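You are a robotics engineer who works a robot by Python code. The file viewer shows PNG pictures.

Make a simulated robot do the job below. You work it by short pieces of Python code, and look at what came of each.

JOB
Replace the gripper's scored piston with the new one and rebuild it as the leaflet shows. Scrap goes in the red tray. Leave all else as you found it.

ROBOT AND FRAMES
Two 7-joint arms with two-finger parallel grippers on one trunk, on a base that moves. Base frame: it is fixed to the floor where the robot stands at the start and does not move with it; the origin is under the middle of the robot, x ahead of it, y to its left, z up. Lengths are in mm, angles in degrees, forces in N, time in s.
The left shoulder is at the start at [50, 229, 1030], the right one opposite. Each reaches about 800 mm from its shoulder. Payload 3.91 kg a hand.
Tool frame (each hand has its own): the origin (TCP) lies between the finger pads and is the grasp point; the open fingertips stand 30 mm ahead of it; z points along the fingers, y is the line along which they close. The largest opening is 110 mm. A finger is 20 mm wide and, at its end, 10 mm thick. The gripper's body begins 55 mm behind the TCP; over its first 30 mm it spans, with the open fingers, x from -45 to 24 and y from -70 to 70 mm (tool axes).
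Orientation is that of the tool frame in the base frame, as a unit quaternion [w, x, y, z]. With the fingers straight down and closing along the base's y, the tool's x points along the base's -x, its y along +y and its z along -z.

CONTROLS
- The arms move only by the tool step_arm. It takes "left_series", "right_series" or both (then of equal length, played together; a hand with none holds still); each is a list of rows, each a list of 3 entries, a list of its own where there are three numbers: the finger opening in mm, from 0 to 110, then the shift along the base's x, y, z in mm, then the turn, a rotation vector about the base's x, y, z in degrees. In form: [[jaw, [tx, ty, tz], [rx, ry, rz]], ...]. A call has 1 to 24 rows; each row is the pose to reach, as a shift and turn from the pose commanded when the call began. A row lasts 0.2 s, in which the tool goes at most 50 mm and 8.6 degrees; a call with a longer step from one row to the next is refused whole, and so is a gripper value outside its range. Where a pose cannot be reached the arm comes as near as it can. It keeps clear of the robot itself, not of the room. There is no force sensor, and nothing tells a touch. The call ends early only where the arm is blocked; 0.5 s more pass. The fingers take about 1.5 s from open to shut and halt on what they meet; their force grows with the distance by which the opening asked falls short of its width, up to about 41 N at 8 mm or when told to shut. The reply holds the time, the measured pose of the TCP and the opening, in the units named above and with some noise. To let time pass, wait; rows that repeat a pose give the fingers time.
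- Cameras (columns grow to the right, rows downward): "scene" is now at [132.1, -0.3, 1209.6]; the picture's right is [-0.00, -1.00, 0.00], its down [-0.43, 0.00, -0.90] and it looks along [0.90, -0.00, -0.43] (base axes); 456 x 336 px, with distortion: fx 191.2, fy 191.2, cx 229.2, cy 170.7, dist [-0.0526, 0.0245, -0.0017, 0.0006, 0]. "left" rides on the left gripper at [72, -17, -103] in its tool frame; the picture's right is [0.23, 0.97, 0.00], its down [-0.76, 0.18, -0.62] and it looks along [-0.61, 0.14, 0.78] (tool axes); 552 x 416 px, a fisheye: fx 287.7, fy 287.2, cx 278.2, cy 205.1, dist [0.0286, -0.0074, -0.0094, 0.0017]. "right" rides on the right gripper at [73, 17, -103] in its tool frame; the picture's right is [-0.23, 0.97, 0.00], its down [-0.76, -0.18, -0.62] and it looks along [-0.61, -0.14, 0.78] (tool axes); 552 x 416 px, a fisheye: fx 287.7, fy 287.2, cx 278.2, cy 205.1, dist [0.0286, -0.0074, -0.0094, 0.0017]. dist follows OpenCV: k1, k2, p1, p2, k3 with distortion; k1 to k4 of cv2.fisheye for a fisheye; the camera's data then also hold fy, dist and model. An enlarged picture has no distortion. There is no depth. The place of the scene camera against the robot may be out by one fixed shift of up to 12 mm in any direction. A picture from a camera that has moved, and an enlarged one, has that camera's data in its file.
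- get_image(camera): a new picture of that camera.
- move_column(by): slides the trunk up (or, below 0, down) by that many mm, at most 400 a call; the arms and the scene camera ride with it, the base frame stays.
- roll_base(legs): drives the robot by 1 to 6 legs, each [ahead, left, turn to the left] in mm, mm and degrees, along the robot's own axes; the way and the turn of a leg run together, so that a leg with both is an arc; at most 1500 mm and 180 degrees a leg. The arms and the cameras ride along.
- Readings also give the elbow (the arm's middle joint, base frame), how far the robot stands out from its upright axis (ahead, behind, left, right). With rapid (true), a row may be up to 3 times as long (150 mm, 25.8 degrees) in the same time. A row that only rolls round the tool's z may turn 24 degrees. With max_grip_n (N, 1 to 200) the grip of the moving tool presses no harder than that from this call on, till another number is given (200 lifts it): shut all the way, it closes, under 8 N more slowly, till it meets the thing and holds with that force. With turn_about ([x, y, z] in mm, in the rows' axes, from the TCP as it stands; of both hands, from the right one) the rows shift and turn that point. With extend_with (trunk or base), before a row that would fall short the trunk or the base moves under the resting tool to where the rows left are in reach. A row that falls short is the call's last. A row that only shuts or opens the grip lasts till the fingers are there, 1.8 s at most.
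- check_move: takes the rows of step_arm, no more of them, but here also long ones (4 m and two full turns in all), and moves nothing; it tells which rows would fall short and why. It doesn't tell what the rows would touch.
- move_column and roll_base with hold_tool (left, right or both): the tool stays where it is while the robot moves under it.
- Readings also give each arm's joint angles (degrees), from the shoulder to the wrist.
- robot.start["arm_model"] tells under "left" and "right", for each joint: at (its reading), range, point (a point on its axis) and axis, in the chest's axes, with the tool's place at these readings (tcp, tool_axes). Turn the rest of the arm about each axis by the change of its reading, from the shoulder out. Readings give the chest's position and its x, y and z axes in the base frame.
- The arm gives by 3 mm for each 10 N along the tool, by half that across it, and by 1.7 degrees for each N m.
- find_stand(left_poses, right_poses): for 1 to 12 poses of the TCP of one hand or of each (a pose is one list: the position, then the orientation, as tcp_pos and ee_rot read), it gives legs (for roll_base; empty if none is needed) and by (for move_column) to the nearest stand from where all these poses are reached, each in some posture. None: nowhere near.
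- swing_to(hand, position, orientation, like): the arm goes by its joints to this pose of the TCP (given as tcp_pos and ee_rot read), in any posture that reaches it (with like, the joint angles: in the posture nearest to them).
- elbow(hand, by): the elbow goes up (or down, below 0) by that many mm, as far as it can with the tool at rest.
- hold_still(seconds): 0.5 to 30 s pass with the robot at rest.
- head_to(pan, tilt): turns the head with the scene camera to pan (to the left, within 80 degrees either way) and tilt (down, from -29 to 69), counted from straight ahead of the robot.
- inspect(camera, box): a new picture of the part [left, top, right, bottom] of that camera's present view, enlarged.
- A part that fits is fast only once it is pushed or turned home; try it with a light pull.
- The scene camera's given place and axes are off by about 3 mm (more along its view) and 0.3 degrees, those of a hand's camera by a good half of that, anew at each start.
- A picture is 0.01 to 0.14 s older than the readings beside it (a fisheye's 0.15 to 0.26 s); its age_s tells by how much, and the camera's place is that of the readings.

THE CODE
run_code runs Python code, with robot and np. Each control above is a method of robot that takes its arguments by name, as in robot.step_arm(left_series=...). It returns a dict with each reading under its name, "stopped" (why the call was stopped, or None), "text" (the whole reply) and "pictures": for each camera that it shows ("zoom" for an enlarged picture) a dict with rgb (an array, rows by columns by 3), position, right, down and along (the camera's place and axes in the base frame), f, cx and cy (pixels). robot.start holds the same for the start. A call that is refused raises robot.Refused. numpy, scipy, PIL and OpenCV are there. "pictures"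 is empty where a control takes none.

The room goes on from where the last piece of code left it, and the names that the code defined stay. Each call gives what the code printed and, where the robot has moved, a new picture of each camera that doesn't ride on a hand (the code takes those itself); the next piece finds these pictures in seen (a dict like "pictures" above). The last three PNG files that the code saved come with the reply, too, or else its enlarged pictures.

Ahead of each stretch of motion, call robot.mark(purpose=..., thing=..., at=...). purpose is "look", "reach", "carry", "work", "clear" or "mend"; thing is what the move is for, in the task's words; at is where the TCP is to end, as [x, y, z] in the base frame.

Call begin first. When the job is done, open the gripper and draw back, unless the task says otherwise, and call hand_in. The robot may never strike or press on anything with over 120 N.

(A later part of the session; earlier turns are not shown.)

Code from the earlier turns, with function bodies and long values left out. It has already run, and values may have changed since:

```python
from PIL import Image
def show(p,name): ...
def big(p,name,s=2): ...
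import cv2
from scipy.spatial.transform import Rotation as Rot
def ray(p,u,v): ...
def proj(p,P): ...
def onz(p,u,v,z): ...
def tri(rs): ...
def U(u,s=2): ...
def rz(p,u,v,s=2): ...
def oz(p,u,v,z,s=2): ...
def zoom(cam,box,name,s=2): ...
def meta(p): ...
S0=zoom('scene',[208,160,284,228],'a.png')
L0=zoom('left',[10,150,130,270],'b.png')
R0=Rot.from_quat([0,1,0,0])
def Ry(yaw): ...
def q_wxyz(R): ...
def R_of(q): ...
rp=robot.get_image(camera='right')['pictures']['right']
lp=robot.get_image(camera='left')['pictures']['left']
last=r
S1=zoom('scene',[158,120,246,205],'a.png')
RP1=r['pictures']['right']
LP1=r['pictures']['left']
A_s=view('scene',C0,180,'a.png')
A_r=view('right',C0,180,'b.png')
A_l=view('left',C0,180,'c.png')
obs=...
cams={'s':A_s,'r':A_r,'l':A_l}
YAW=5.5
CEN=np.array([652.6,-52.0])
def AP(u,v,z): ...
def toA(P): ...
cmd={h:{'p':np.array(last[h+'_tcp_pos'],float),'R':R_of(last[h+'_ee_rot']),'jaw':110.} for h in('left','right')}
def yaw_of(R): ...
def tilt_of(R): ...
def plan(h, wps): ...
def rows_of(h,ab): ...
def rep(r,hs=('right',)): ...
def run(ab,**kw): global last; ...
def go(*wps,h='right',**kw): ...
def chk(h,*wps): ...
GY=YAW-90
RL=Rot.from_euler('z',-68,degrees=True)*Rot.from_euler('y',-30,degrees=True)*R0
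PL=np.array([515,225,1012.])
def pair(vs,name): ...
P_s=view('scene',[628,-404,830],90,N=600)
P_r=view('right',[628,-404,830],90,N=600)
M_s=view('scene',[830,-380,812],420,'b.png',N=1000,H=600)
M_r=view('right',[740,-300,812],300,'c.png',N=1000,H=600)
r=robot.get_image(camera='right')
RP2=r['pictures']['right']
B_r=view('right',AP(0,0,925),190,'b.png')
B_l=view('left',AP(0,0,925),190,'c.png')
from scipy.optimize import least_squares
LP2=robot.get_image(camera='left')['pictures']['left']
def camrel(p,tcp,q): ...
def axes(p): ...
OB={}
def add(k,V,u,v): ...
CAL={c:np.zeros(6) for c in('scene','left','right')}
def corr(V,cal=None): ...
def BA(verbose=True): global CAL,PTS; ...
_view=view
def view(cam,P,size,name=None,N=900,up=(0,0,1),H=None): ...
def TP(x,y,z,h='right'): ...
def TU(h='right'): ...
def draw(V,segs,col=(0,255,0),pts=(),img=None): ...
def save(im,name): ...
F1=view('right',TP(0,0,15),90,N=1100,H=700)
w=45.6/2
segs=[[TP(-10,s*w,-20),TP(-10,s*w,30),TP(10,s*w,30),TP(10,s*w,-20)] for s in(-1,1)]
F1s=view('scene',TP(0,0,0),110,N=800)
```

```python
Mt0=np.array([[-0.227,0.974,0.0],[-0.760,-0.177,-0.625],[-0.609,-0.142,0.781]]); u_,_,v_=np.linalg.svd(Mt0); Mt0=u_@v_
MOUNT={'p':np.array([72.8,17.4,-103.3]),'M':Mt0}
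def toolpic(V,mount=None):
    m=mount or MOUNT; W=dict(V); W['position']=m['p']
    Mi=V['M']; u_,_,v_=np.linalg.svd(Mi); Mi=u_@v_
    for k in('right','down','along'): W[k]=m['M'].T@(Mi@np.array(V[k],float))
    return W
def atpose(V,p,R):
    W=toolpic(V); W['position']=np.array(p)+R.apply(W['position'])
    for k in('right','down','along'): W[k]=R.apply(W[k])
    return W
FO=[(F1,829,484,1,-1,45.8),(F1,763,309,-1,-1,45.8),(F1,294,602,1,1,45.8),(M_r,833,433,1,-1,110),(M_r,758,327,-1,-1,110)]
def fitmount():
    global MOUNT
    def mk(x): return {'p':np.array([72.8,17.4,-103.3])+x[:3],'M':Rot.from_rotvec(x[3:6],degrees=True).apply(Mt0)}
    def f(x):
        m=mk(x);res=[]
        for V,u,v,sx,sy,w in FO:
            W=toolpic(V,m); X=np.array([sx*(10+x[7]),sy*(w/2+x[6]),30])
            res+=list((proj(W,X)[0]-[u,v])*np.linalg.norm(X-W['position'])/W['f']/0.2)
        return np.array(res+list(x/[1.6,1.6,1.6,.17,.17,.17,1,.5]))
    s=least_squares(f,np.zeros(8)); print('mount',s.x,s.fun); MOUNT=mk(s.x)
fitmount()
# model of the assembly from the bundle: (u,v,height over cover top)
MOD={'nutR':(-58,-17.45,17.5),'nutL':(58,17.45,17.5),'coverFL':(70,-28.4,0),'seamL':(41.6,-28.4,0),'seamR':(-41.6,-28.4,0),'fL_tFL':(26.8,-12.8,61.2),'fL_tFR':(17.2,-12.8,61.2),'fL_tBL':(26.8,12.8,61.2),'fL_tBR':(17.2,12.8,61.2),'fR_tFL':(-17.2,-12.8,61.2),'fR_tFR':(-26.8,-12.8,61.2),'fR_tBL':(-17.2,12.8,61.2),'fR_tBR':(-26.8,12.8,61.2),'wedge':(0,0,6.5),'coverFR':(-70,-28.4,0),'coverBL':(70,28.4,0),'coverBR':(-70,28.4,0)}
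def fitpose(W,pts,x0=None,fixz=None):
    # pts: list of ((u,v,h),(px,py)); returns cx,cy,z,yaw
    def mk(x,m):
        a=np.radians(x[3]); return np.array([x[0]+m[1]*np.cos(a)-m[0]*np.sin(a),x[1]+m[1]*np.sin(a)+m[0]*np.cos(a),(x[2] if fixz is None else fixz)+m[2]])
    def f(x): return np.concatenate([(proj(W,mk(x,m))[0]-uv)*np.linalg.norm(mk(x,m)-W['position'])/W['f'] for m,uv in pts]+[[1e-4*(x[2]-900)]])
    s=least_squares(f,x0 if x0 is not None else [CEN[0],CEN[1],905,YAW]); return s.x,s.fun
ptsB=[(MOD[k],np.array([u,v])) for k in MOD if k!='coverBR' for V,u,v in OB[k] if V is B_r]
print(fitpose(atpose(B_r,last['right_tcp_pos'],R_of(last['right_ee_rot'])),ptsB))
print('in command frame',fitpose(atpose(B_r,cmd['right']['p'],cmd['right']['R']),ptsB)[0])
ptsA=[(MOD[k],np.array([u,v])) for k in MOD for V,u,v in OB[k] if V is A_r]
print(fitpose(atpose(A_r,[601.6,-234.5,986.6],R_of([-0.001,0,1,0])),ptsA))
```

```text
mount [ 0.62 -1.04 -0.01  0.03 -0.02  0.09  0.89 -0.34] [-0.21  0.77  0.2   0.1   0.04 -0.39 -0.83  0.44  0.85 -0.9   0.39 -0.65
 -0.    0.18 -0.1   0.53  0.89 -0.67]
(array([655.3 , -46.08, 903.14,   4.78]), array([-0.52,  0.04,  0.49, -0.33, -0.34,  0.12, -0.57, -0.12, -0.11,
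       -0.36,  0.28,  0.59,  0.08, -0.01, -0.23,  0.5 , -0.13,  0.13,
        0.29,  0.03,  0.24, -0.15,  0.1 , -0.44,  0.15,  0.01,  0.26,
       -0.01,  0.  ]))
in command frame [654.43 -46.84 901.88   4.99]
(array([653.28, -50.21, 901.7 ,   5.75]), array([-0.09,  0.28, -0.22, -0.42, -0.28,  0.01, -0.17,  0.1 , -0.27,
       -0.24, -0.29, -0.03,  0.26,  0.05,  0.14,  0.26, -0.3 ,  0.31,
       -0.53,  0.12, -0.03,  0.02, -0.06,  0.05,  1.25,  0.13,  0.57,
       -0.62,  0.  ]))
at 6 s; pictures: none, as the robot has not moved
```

```python
def model(d):
    nu,nv,nh,cw,su,fo,fi,fw,fh,wh,ct,hh,fbo,fbh=d; L=70
    m={'nutR':(-nu,-nv,nh),'nutL':(nu,nv,nh),'coverFL':(L,-cw,0),'coverFR':(-L,-cw,0),'coverBL':(L,cw,0),'coverBR':(-L,cw,0),'seamL':(su,-cw,0),'seamR':(-su,-cw,0),'wedge':(0,0,wh),
     'coverFLb':(L,-cw,-ct),'coverFRb':(-L,-cw,-ct),'housFLb':(L,-cw,-hh),'housFRb':(-L,-cw,-hh),'fL_bFL':(fbo,-fw,fbh),'fL_bFR':(fi,-fw,fbh),'fR_bFL':(-fi,-fw,fbh)}
    for n,u in(('fL_t?L',fo),('fL_t?R',fi),('fR_t?L',-fi),('fR_t?R',-fo)):
        m[n.replace('?','F')]=(u,-fw,fh); m[n.replace('?','B')]=(u,fw,fh)
    return m
def mkP(x,m):
    a=np.radians(x[3]); return np.array([x[0]+m[1]*np.cos(a)-m[0]*np.sin(a),x[1]+m[1]*np.sin(a)+m[0]*np.cos(a),x[2]+m[2]])
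Vl=[(A_s,A_s),(A_l,A_l),(B_l,B_l),(A_r,atpose(A_r,[601.6,-234.5,986.6],R_of([-0.001,0,1,0]))),(B_r,atpose(B_r,last['right_tcp_pos'],R_of(last['right_ee_rot'])))]
def f(x,pr=False):
    m=model(x[:14]);res=[]
    for i,(V,W) in enumerate(Vl):
        for k in m:
            for V2,u,v in OB[k]:
                if V2 is V:
                    X=mkP(x[14+4*i:18+4*i],m[k]); e=(proj(W,X)[0]-[u,v])*np.linalg.norm(X-W['position'])/W['f']; res+=list(e)
                    if pr and np.abs(e).max()>0.4: print(i,k,e)
    return np.array(res)
s=least_squares(f,np.array([58,17,17.5,28.4,41.6,26.8,17.2,12.8,61.2,6.5,7,33.7,40.4,1.3]+[653,-50,905,5.5]*5),loss='soft_l1',f_scale=0.3)
print(s.x[:14]);print(s.x[14:].reshape(-1,4)); print(np.sqrt(np.mean(f(s.x,True)**2))); MOD=model(s.x[:14])
```

```text
[58.15 18.04 17.49 28.81 41.8  26.9  17.36 12.79 61.18  6.07  7.3  34.03
 40.72  1.25]
[[659.64 -50.66 907.74   6.29]
 [652.48 -51.2  906.76   6.24]
 [651.93 -48.19 902.76   6.19]
 [654.3  -49.15 900.8    6.03]
 [655.3  -46.23 902.52   4.76]]
0 fR_tFL [ 0.64 -0.1 ]
0 fR_tBR [-0.48 -0.02]
1 seamL [0.31 0.43]
1 seamR [-0.66  0.55]
2 coverFRb [-0.07 -0.79]
2 housFLb [-0.18  0.48]
2 housFRb [-0.42 -0.07]
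2 fR_bFL [ 0.14 -0.45]
2 fR_tFL [-0.44  0.13]
2 fR_tBR [ 0.57 -0.24]
3 coverFR [ 0.61 -1.17]
3 wedge [1.44 0.19]
3 coverFRb [0.42 0.07]
3 housFLb [-0.4  -1.29]
3 fL_bFR [0.09 0.53]
4 coverBR [-2.08  0.61]
4 seamR [ 0.15 -0.56]
4 fL_tFL [0.18 0.65]
4 fL_tBL [-0.22  0.51]
4 fR_tBL [ 0.1  -0.51]
0.3287859907806266
at 6 s; pictures: none, as the robot has not moved
```

```python
def wait(s=0.5):
    global last
    last=robot.hold_still(seconds=s); rep(last,('left','right'))
wait()
B2_r=view('right',AP(0,0,925),190,'a.png'); B2_l=view('left',AP(0,0,925),190,'b.png')
print(B2_r['position'],B_r['position'],B2_l['position'],B_l['position'])
def track(V1,V2,pts,h=22):
    out=[]
    g1=cv2.cvtColor(V1['rgb'],cv2.COLOR_RGB2GRAY); g2=cv2.cvtColor(V2['rgb'],cv2.COLOR_RGB2GRAY)
    p,st,_=cv2.calcOpticalFlowPyrLK(g1,g2,np.array(pts,'float32')[:,None],None,winSize=(2*h+1,2*h+1),maxLevel=3)
    return p[:,0]
for V1,V2 in((B_r,B2_r),(B_l,B2_l)):
    ks=[(k,u,v) for k in OB for V,u,v in OB[k] if V is V1]
    p2=track(V1,V2,[(u,v) for _,u,v in ks]); print(np.round(p2-np.array([(u,v) for _,u,v in ks]),1)[:8].tolist())
    pts=[(MOD[k],q) for (k,_,_),q in zip(ks,p2) if k in MOD and k!='coverBR']
    W=atpose(V2,last['right_tcp_pos'],R_of(last['right_ee_rot'])) if V2 is B2_r else V2
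    print(fitpose(W,pts)[0])
    if V2 is B2_r: print('cmd frame',fitpose(atpose(V2,cmd['right']['p'],cmd['right']['R']),pts)[0])
```

```text
t=6.4 left tcp [ 515.8  226.6 1013.2] A[ 290.43 -109.47 1013.2 ] err [0.8 1.6 1.2] yaw -67.75 tilt [ 10.9  -27.82] w 109.8 j [98.7, 91.9, -62.1, 135.8, 126.7, -85.8, -16.1] chestz 1030.7 stopped None
t=6.4 right tcp [ 656.   -80.1 1011.6] A[ -28.3     0.69 1011.6 ] err [0.62 0.77 1.6 ] yaw -84.57 tilt [-0.15 -0.17] w 45.6 j [116.4, 22.6, -91.9, 94.8, -65.0, 96.1, -22.3] chestz 1030.7 stopped None
[ 666.6   -5.7 1114.9] [ 666.7   -5.2 1113.8] [ 458.3  326.3 1063.7] [ 458.3  326.1 1063.4]
[[-4.8, -11.5], [8.3, -15.4], [4.1, -17.1], [3.4, -17.3], [-4.1, -11.5], [1.0, -17.4], [3.2, -17.9], [3.8, -15.8]]
[653.39 -48.98 901.83   6.1 ]
cmd frame [652.92 -49.52 900.3    6.14]
[[-0.6, -4.4], [-0.9, -4.8], [-0.8, -5.1], [-0.6, -4.1], [-1.1, -4.6], [-0.9, -3.5], [-1.2, -4.9], [-0.6, -4.7]]
[652.09 -48.1  903.75   6.16]
at 6 s; pictures: scene, a.png, b.png
```

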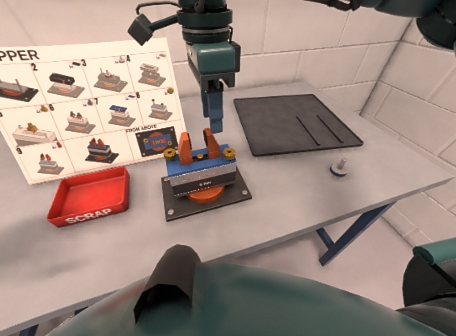

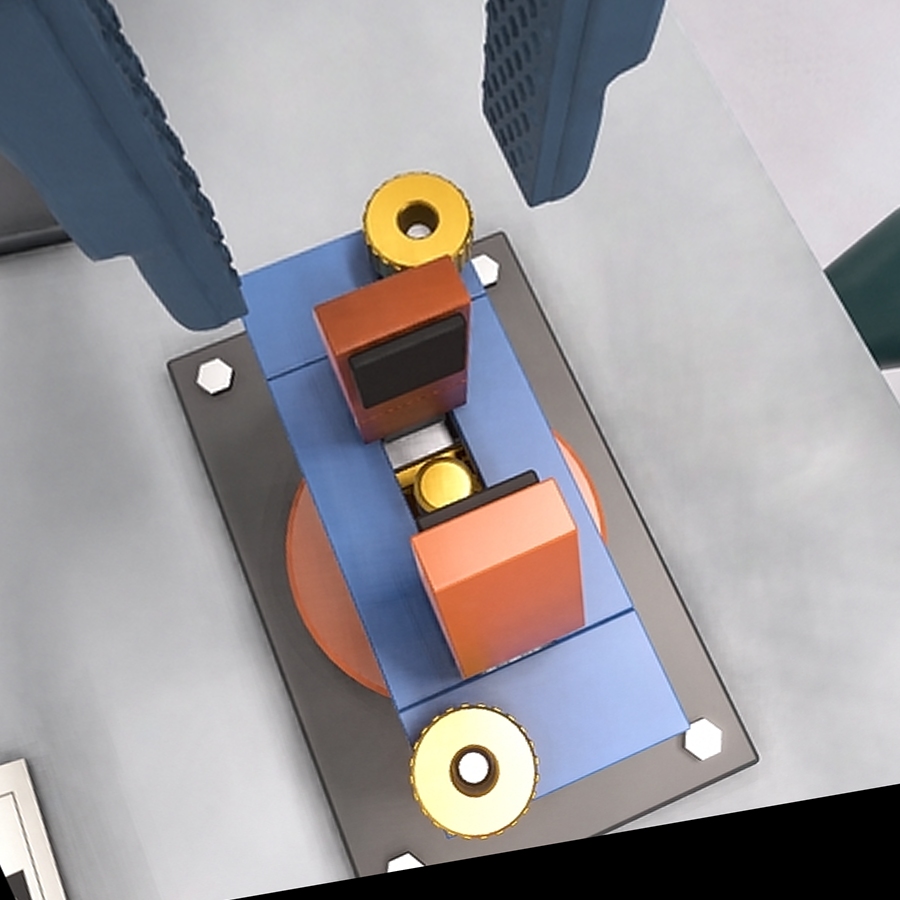

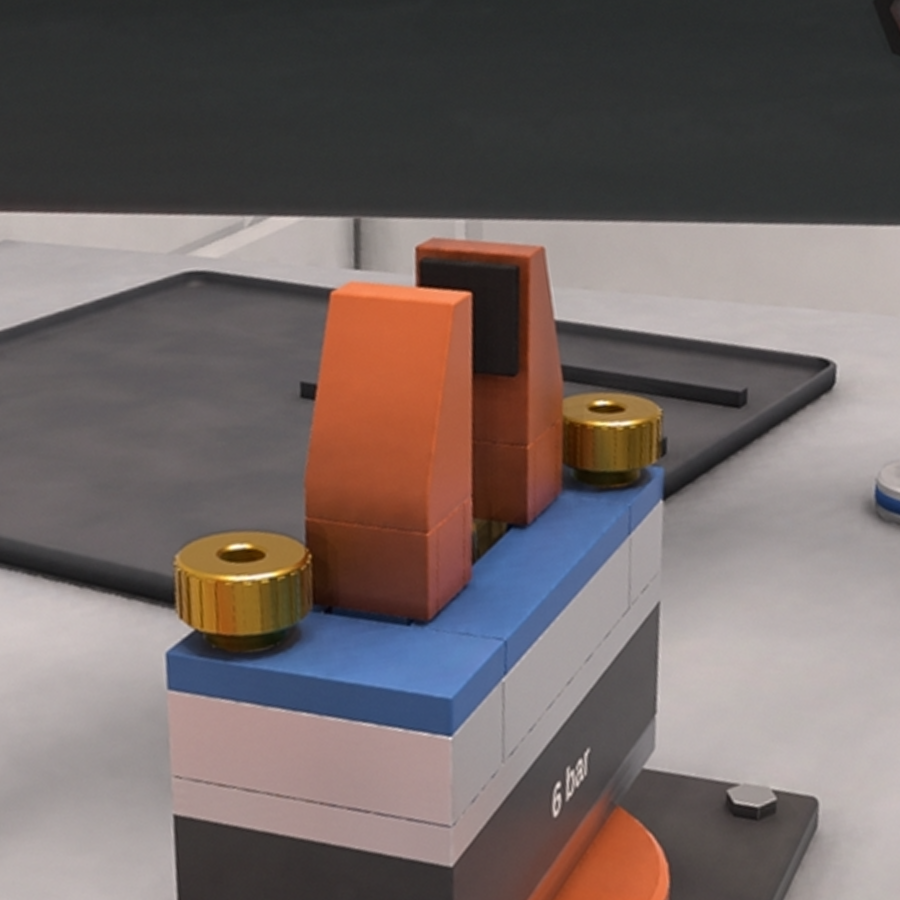

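```python
CEN=np.array([652.9,-49.5]); YAW=6.15; ZC=900.3; GY=YAW-90
SH={'scene':np.array([-6.7,1.2,-7.4]),'left':np.array([0.8,-1.4,-3.45])}
def reg(V):
    if V['cam']=='right': return atpose(V,V['cmd']['p'],V['cmd']['R'])
    W=dict(V); W['position']=np.array(V['position'])+SH[V['cam']]; return W
def look(cam,P,size,name=None,**k):
    P=np.array(P,float)
    V=view(cam,P-SH.get(cam,0),size,name,**k); return reg(V)
Ms=look('scene',[830,-460,805],230,'a.png',N=1000,H=600)
Ml=look('left',[830,-460,805],260,'b.png',N=1000,H=500)
Mr=look('right',[780,-230,805],200,'c.png',N=900,H=700)
```

```text
at 6 s; pictures: a.png, b.png, c.png
```

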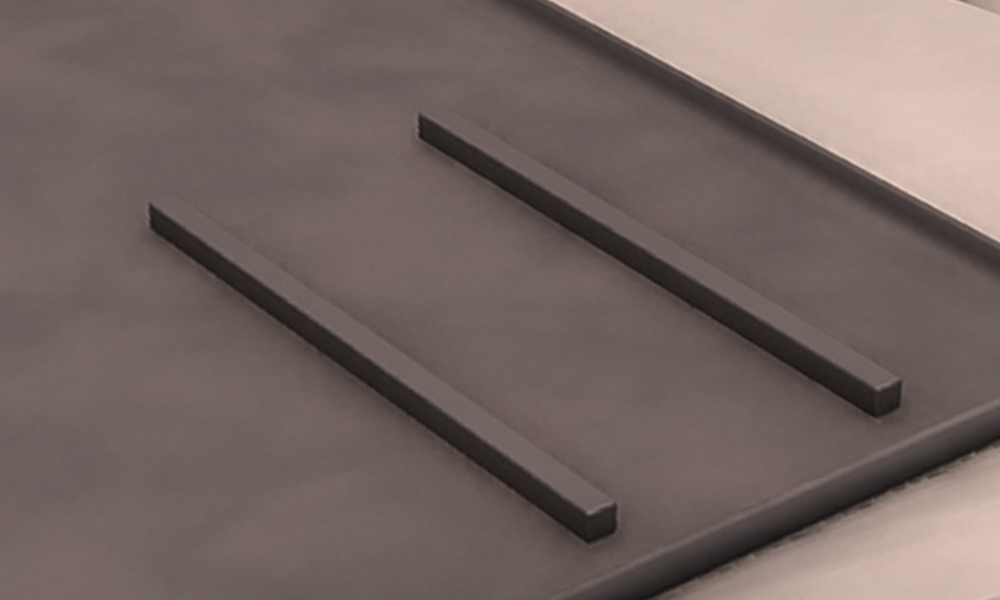

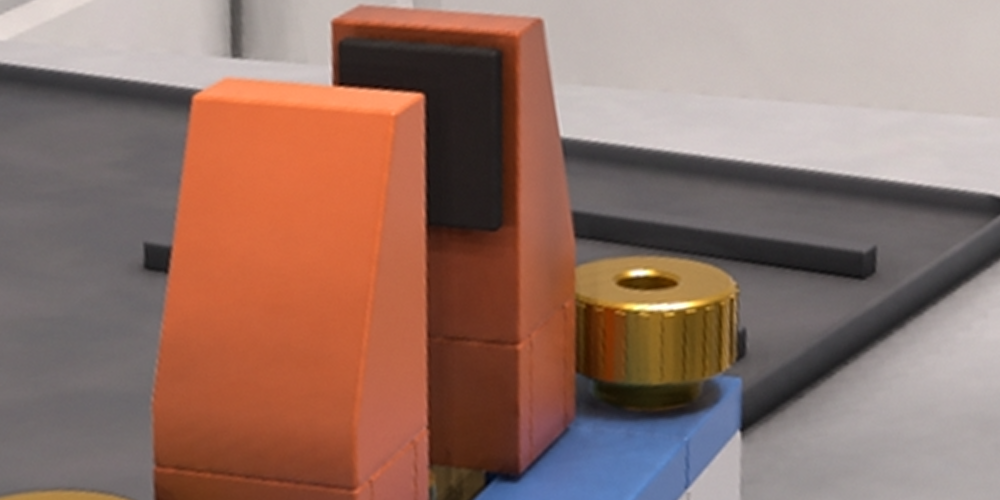

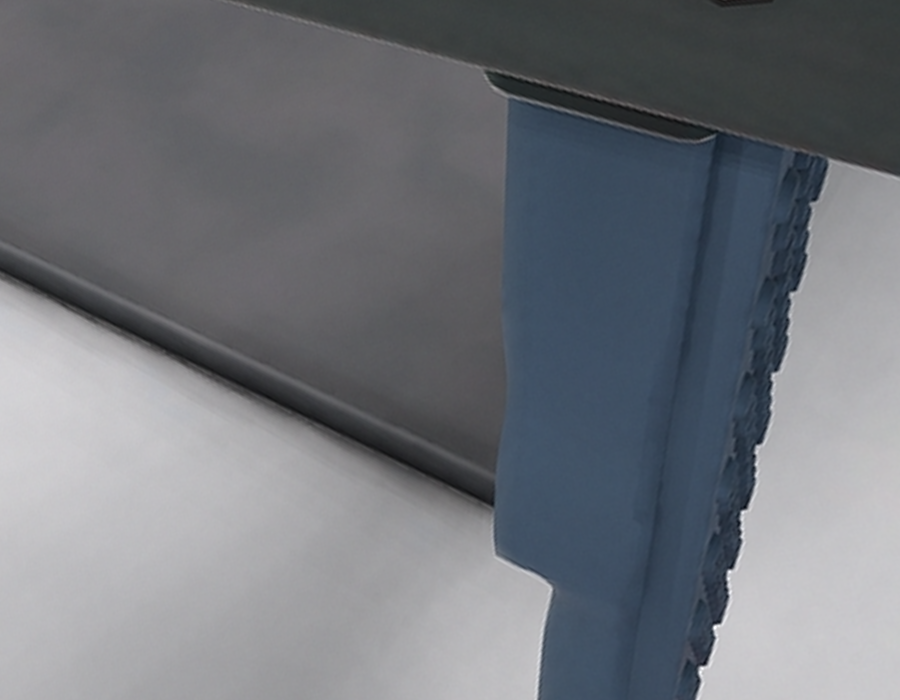

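```python
print('rib2 near top',tri([ray(Ms,875,391),ray(Ml,863,254)]),'bot',tri([ray(Ms,875,417),ray(Ml,863,278)]))
print('rib1 far top',tri([ray(Ms,149,204),ray(Ml,144,242)]),'bot',tri([ray(Ms,150,228),ray(Ml,144,268)]))
for z in(808,811):
    print(z,[onz(Ms,*uv,z) for uv in((586,515),(616,503),(149,204),(875,391),(901,379),(419,114))])
Mq=reg(M_s); print('mat corners',[onz(Mq,*uv,807) for uv in((205,557),(972,268),(0,255))])
print('piston',tri([ray(reg(P_s),251,118),ray(atpose(P_r,np.array([601.6,-234.5,986.6])+[-1.4,-0.35,-0.5],R0),247,175)]))
S0r=dict(S0); S0r['position']=S0['position']+SH['scene']
print('plate bottom', [oz(S0r,770,597,z) for z in(798,801,804)], 'plate top',[oz(S0r,772,574,z) for z in(806,809,812)])
```

```text
rib2 near top (array([ 742.74, -493.4 ,  806.64]), [0.94, 0.94]) bot (array([ 742.6 , -493.74,  800.01]), [0.84, 0.84])
rib1 far top (array([ 915.44, -422.67,  807.12]), [1.03, 1.03]) bot (array([ 915.96, -422.95,  800.06]), [1.2, 1.2])
808 [array([ 747.52, -412.56,  808.  ]), array([ 746.8 , -420.19,  808.  ]), array([ 915.97, -422.57,  808.  ]), array([ 742.66, -492.57,  808.  ]), array([ 742.43, -500.54,  808.  ]), array([ 911.14, -502.61,  808.  ])]
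811 [array([ 744.2 , -409.53,  811.  ]), array([ 743.49, -417.1 ,  811.  ]), array([ 911.26, -419.46,  811.  ]), array([ 739.38, -488.87,  811.  ]), array([ 739.16, -496.78,  811.  ]), array([ 906.47, -498.83,  811.  ])]
mat corners [array([ 743.86, -203.73,  807.  ]), array([ 724.71, -558.04,  807.  ]), array([ 974.79, -218.8 ,  807.  ])]
piston (array([ 638.23, -412.93,  842.99]), [0.06, 0.06])
plate bottom [array([ 598.88, -155.19,  798.  ]), array([ 595.36, -154.03,  801.  ]), array([ 591.85, -152.87,  804.  ])] plate top [array([ 600.55, -155.33,  806.  ]), array([ 596.95, -154.15,  809.  ]), array([ 593.35, -152.97,  812.  ])]
at 6 s; pictures: none, as the robot has not moved
```

```python
G={}
G['fR']=AP(-29,0,ZC+45)
robot.mark(purpose='reach',thing='right orange finger of the gripper',at=list(G['fR']))
go(dict(p=G['fR']+[0,0,35],yaw=GY,jaw=42),dict(p=G['fR']+[0,0,6]),dict(p=G['fR']),dict(jaw=0),dict(n=1),max_grip_n=35)
def handview(name=None,size=90,z=25,N=900,H=700,x=0):
    p=cmd['right']['p']+cmd['right']['R'].apply([x,0,z])
    V=view('right',TP(x,0,z),size,name,N=N,H=H,up=tuple(R_of(last['right_ee_rot']).apply([-1,0,0]))); return reg(V)
REF={}
REF['fR']=handview('a.png',110)
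Vl=look('left',AP(-20,0,ZC+20),110,'b.png',H=700); Vs=look('scene',AP(-29,0,ZC+20),110,'c.png',H=700)
```

```text
t=8.4 right tcp [655.9 -77.8 945.1] A[-28.46  -0.05 945.1 ] err [-0.11  0.53 -0.2 ] yaw -84.09 tilt [-0.08 -0.09] w 25.7 j [110.3, 23.3, -95.3, 100.1, -71.1, 89.6, -20.2] chestz 1030.7 stopped None
at 8 s; pictures: scene, a.png, b.png, c.png
```

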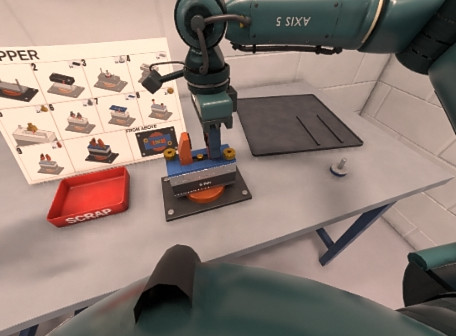

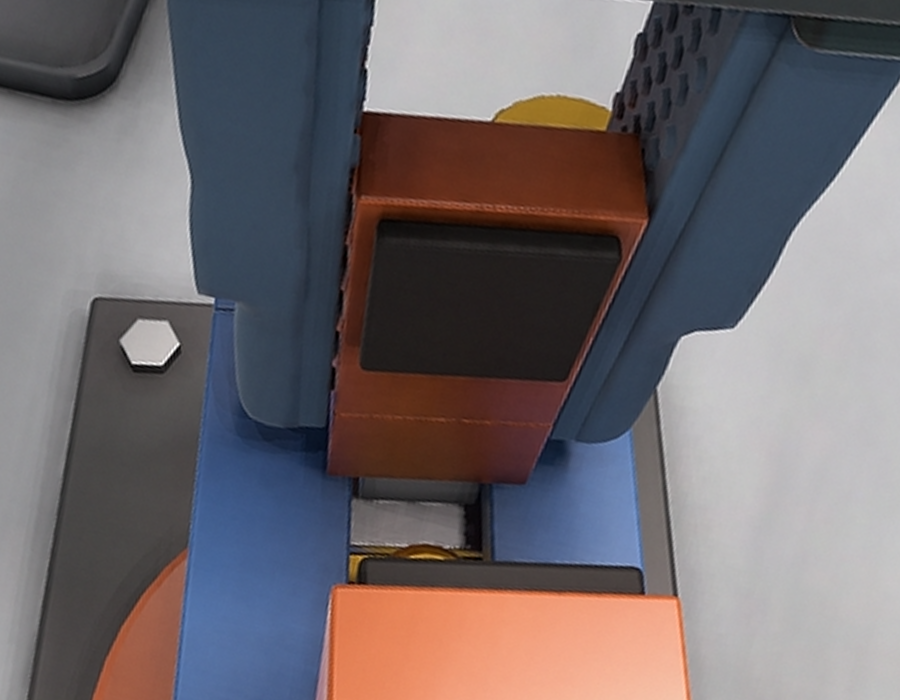

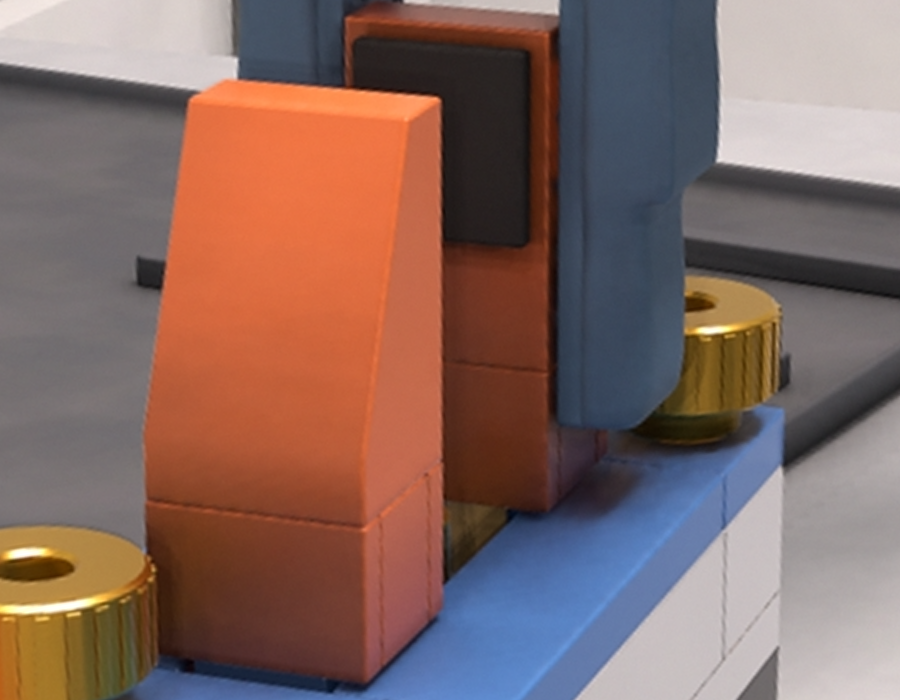

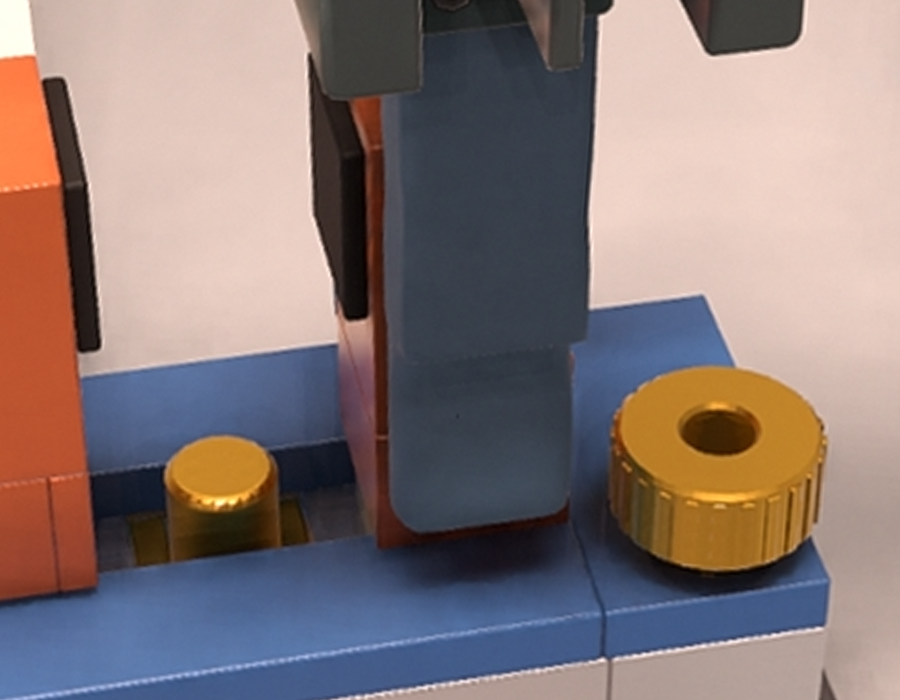

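```python
W=REF['fR']
pts=[(MOD['fR_tBR'],(363,112)),(MOD['fR_tFR'],(641,134)),(MOD['fR_tBL'],(357,198)),(MOD['fR_tFL'],(649,219)),(MOD['fL_tBR'],(332,587)),(MOD['fL_tFR'],(681,599)),(MOD['fR_bFL'],(527,484)),((-17.36,12.79,1.25),(327,475))]
print(fitpose(W,[(m,np.array(u)) for m,u in pts]))
def onv(W,u,v,vv):  # hit plane v=const of the assembly
    o,d=ray(W,u,v); a=toA(o); b=toA(o+d)-a; return a+b*(vv-a[1])/b[1]
def onu(W,u,v,uu):
    o,d=ray(W,u,v); a=toA(o); b=toA(o+d)-a; return a+b*(uu-a[0])/b[0]
print('left cam: tip',onv(Vl,559,424,-13.6),onu(Vl,559,424,-19.4),'finger bottom',onv(Vl,548,513,-12.8),'seam',onv(Vl,549,372,-12.8),'top',onv(Vl,553,33,-12.8))
print('hand cam tips',onv(W,553,439,-13.7),onv(W,328,428,13.7))
print('tri tip',toA(tri([ray(W,553,439),ray(Vl,559,424)])[0]),tri([ray(W,553,439),ray(Vl,559,424)])[1],'tri bottom',toA(tri([ray(W,527,484),ray(Vl,548,513)])[0]),'tri top',toA(tri([ray(W,649,219),ray(Vl,553,33)])[0]))
```

```text
(array([653.25, -50.09, 902.57,   5.54]), array([-0.01, -0.21, -0.04,  0.13,  0.1 , -0.19, -0.08,  0.12,  0.35,
       -0.02,  0.08,  0.37, -0.47,  0.07,  0.06, -0.28,  0.  ]))
left cam: tip [-21.79 -13.6  911.72] [-19.4  -14.4  912.58] finger bottom [-20.25 -12.8  900.58] seam [-20.18 -12.8  918.8 ] top [-20.6  -12.8  960.73]
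hand cam tips [-17.92 -13.7  917.93] [-12.02  13.7  930.01]
tri tip [-20.24 -14.54 912.51] [0.44, 0.44] tri bottom [-18.92 -13.48 901.22] tri top [-19.67 -13.39 961.15]
at 8 s; pictures: none, as the robot has not moved
```

```python
CEN=np.array([653.3,-49.3]); ZC=902.4; SH={'scene':np.array([-6.3,1.4,-5.3]),'left':np.array([1.2,-1.2,-1.0])}
def reg(V):
    if V['cam']=='right': return atpose(V,V['tcp'],V['Rm'])
    W=dict(V); W['position']=np.array(V['position'])+SH[V['cam']]; return W
GR={'fR':(np.array(last['right_tcp_pos']),R_of(last['right_ee_rot']))}
robot.mark(purpose='work',thing='pull the right orange finger off its post',at=list(G['fR']+[0,0,28]))
go(dict(d=[0,0,12],step=4),dict(d=[0,0,16],step=8),dict(n=1))
h1=handview('a.png',110)
Vl=look('left',AP(-20,0,ZC+20),110,'b.png',H=700); Vs=look('scene',AP(-29,0,ZC+15),90,'c.png',H=700)
```

```text
t=9.8 right tcp [655.6 -78.1 974.2] A[-28.88  -0.8  974.2 ] err [-0.41  0.23  0.9 ] yaw -84.09 tilt [ 0.01 -0.16] w 25.7 j [112.6, 23.1, -93.3, 98.1, -68.7, 92.7, -21.0] chestz 1030.7 stopped None
at 10 s; pictures: scene, a.png, b.png, c.png
```

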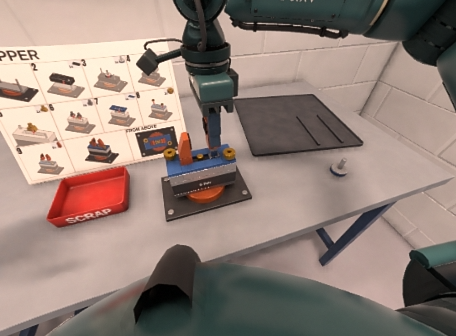

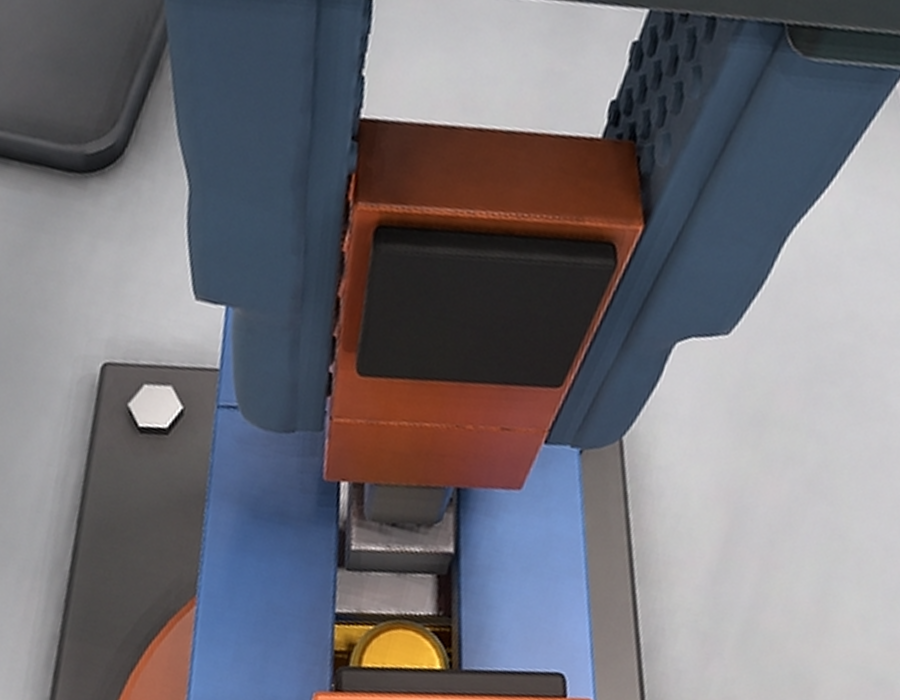

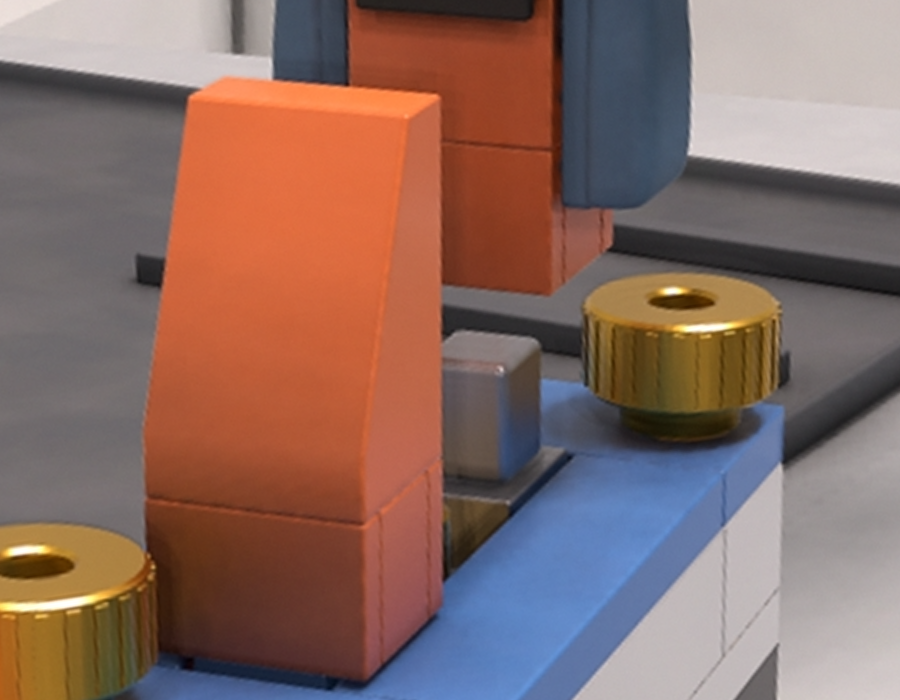

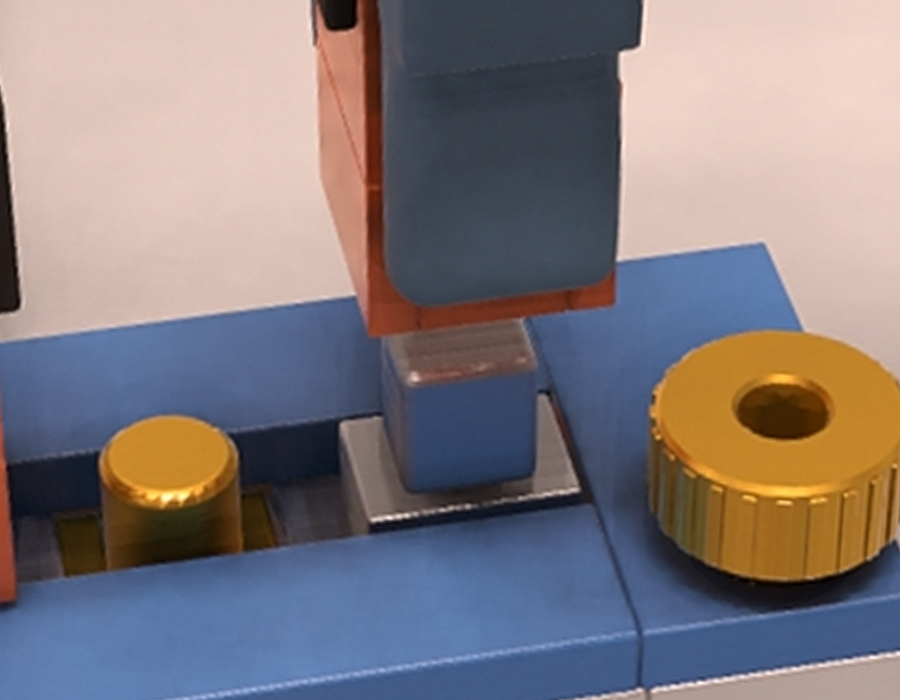

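```python
SLOT={'fR':(845,-345),'fL':(845,-298),'nR':(783,-350),'nL':(783,-308),'sR':(783,-268),'sL':(845,-250),'wg':(785,-232)}
def carry(to,zs,zend,yaw=None,pre=14,jaw=None):
    # rounded path: up to zs, across, down to zend
    p=cmd['right']['p']; to=np.array(to[:2],float); d=to-p[:2]; L=np.linalg.norm(d); e=d/L
    yaw=GY if yaw is None else yaw; y0=yaw_of(cmd['right']['R']); w=[]
    top=np.array([*p[:2],max(zs,p[2])]); k=min(25,L/4)
    zt=max(zs,zend+pre)
    if zs-p[2]>12: w.append(dict(p=[*p[:2],zs-8]))
    w.append(dict(p=[*(p[:2]+e*k),max(zs,p[2])]))
    w.append(dict(p=[*(to-e*k),zt],yaw=yaw))
    w.append(dict(p=[*to,max(zt-10,zend+pre)]))
    if zt-10>zend+pre+3: w.append(dict(p=[*to,zend+pre]))
    if jaw is not None: w[0]['jaw']=jaw
    return w
x,y=SLOT['fR']
robot.mark(purpose='carry',thing='right orange finger to the mat',at=[x,y,843])
go(dict(p=[690,-125,980]),dict(p=[770,-235,950]),dict(p=[x-10,y+14,895]),dict(p=[x,y,866]),dict(p=[x,y,850],step=10),dict(p=[x,y,842],step=3),dict(n=1))
h1=handview('a.png',130); Vs=look('scene',[x,y,815],90,'c.png',H=700)
```

```text
t=13.3 right tcp [ 844.7 -345.7  844.4] A[-315.2   158.54  844.4 ] err [-0.3 -0.7  2.4] yaw -84.09 tilt [ 0.01 -0.16] w 25.7 j [94.6, 34.8, -99.7, 53.4, -82.8, 86.6, -77.8] chestz 1031.0 stopped None
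at 13 s; pictures: scene, a.png, c.png
```

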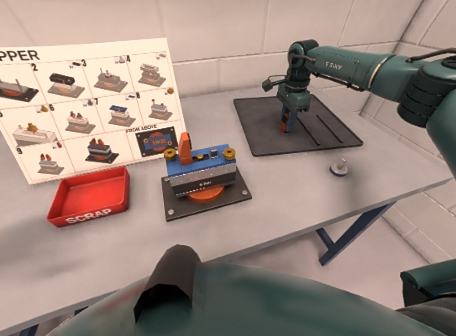

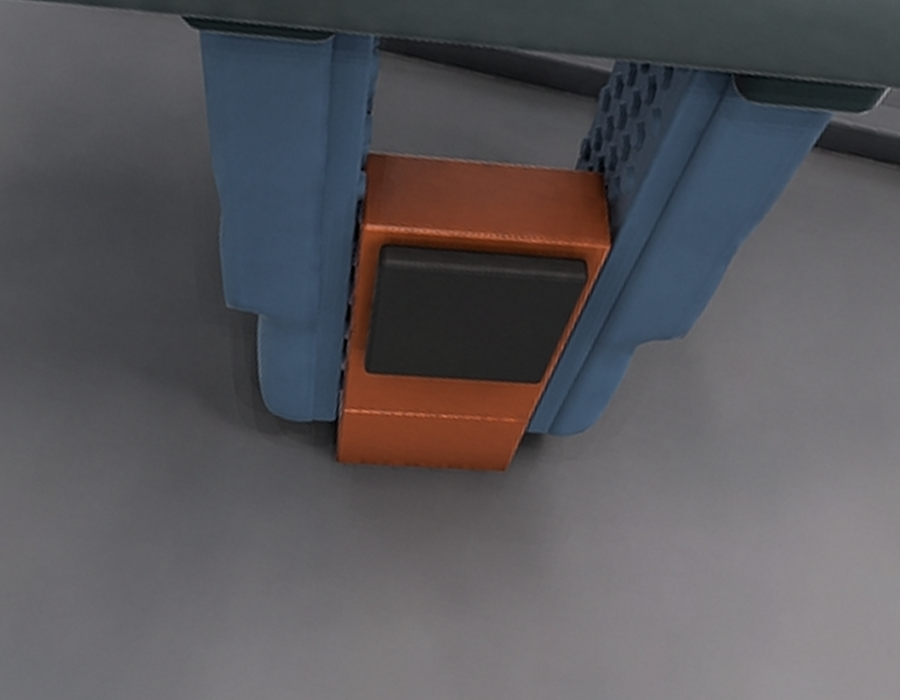

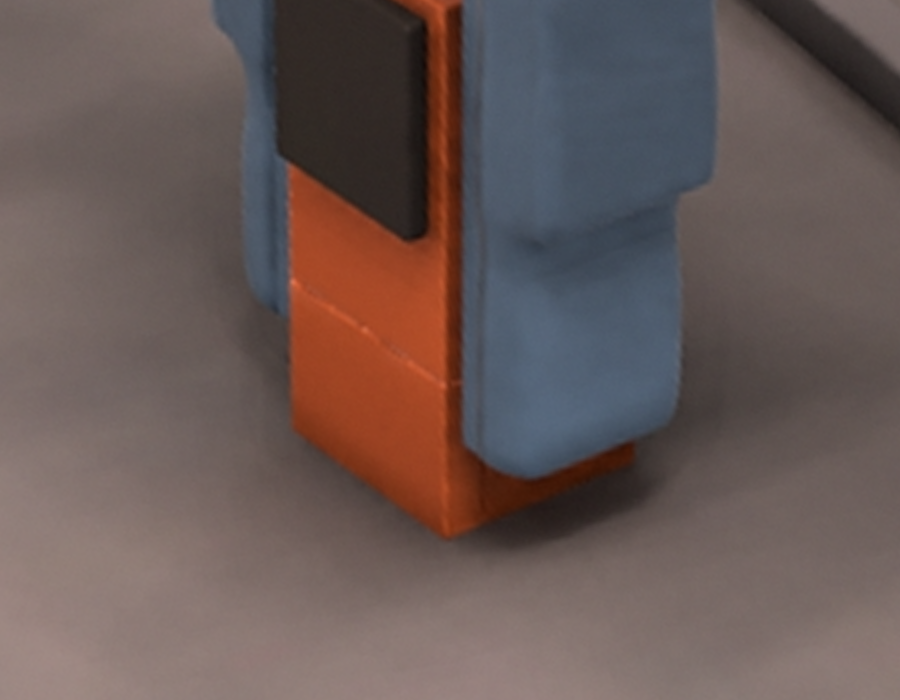

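```python
ZM=802.9
PUT={'fR':(np.array(last['right_tcp_pos']),dict(cmd['right']))}
robot.mark(purpose='clear',thing='right orange finger',at=[x,y,910])
go(dict(jaw=40,d=[0,0,1.5]),dict(n=1))
h2=handview('a.png',130)
G['fL']=AP(29,0,ZC+43)
robot.mark(purpose='reach',thing='left orange finger of the gripper',at=list(G['fL']))
go(dict(p=[x,y,880]),dict(p=[x,y,910]),dict(p=[x-30,y+45,965]),dict(p=[700,-90,1012]),dict(p=G['fL']+[0,0,62]),dict(p=G['fL']+[0,0,40]),dict(p=G['fL']+[0,0,6]),dict(p=G['fL']))
go(dict(jaw=0),dict(n=1))
REF['fL']=handview('b.png',110); GR['fL']=(np.array(last['right_tcp_pos']),R_of(last['right_ee_rot']))
Vl=look('left',AP(29,0,ZC+20),110,'c.png',H=700)
```

```text
t=13.8 right tcp [ 844.9 -344.5  843. ] A[-314.03  158.87  843.  ] err [-0.1  0.5 -0.5] yaw -84.00 tilt [ 0.01 -0.16] w 39.4 j [94.6, 34.8, -99.8, 53.5, -82.8, 86.5, -77.8] chestz 1030.8 stopped None
t=17.4 right tcp [650.6 -21.  945.7] A[ 28.43   0.35 945.7 ] err [ 0.41 -0.53  0.3 ] yaw -84.00 tilt [ 0.01 -0.16] w 39.4 j [110.7, 13.4, -95.4, 93.9, -70.0, 88.3, -16.7] chestz 1030.7 stopped None
t=18.6 right tcp [650.3 -21.  945.8] A[ 28.46   0.05 945.8 ] err [ 0.11 -0.53  0.4 ] yaw -84.09 tilt [ 0.01 -0.16] w 25.9 j [110.7, 13.4, -95.4, 94.0, -69.9, 88.3, -16.6] chestz 1030.7 stopped None
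at 19 s; pictures: scene, a.png, b.png, c.png
```

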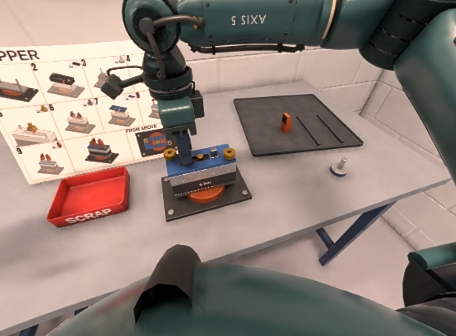

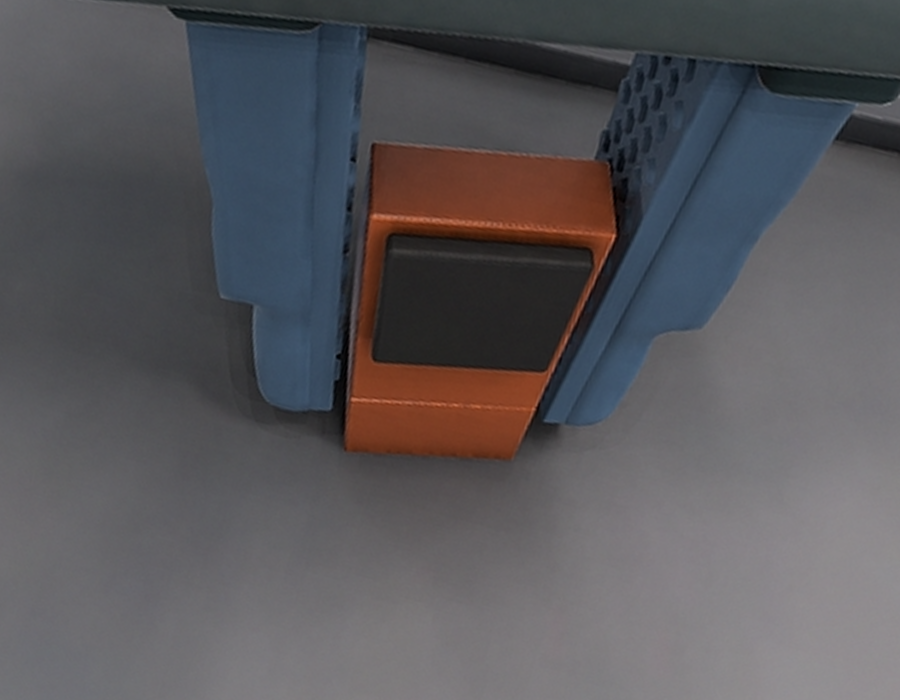

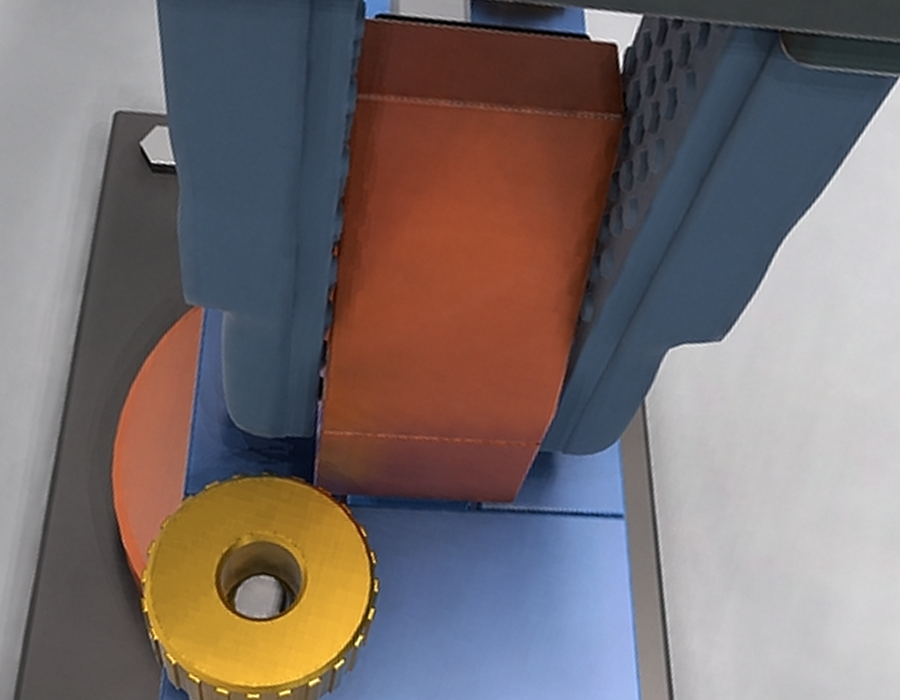

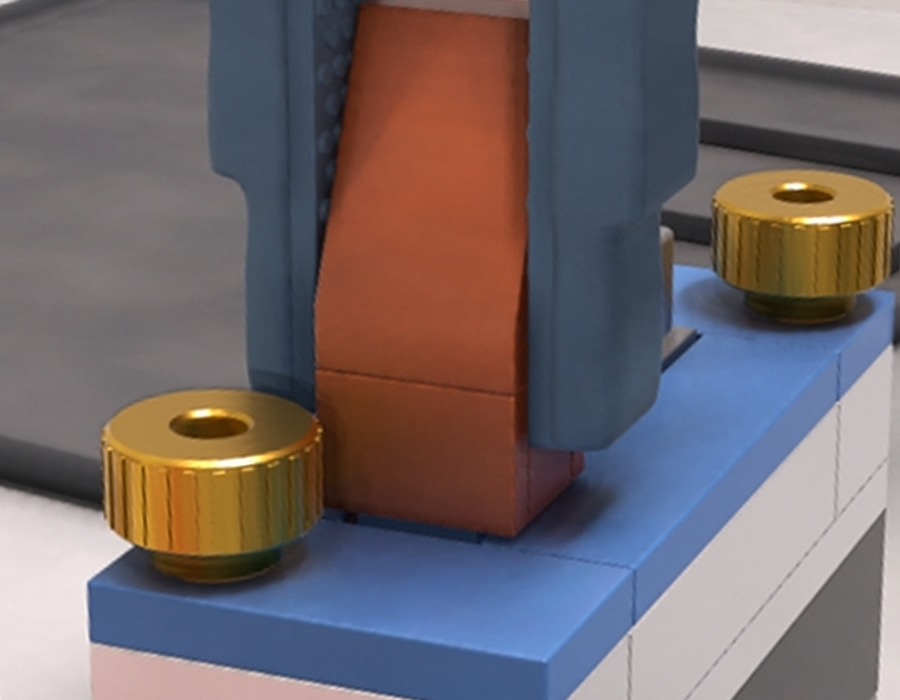

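```python
robot.mark(purpose='work',thing='pull the left orange finger off its post',at=list(G['fL']+[0,0,30]))
go(dict(d=[0,0,12],step=4),dict(d=[0,0,20],step=10))
Vs=look('scene',AP(29,0,ZC+20),90,'c.png',H=700)
assert last['right_width']>24 and last['right_tcp_pos'][2]>cmd['right']['p'][2]-2.5
x,y=SLOT['fL']
robot.mark(purpose='carry',thing='left orange finger to the mat',at=[x,y,844])
go(dict(p=[685,-65,984]),dict(p=[770,-190,955]),dict(p=[x-10,y+14,895]),dict(p=[x,y,866]),dict(p=[x,y,851],step=10),dict(p=[x,y,843.8],step=3),dict(n=1))
h1=handview('a.png',130)
```

```text
t=20.0 right tcp [650.5 -21.1 977.5] A[ 28.34   0.24 977.5 ] err [ 0.31 -0.63  0.1 ] yaw -84.09 tilt [ 0.01 -0.16] w 25.9 j [113.3, 13.2, -93.0, 91.7, -67.3, 91.8, -17.7] chestz 1030.7 stopped None
t=23.7 right tcp [ 844.9 -298.   845.5] A[-267.8   163.85  845.5 ] err [-0.1  0.   1.7] yaw -84.09 tilt [ 0.01 -0.16] w 25.9 j [95.5, 31.1, -100.8, 56.1, -81.7, 86.0, -71.7] chestz 1030.3 stopped None
at 24 s; pictures: scene, c.png, a.png
```

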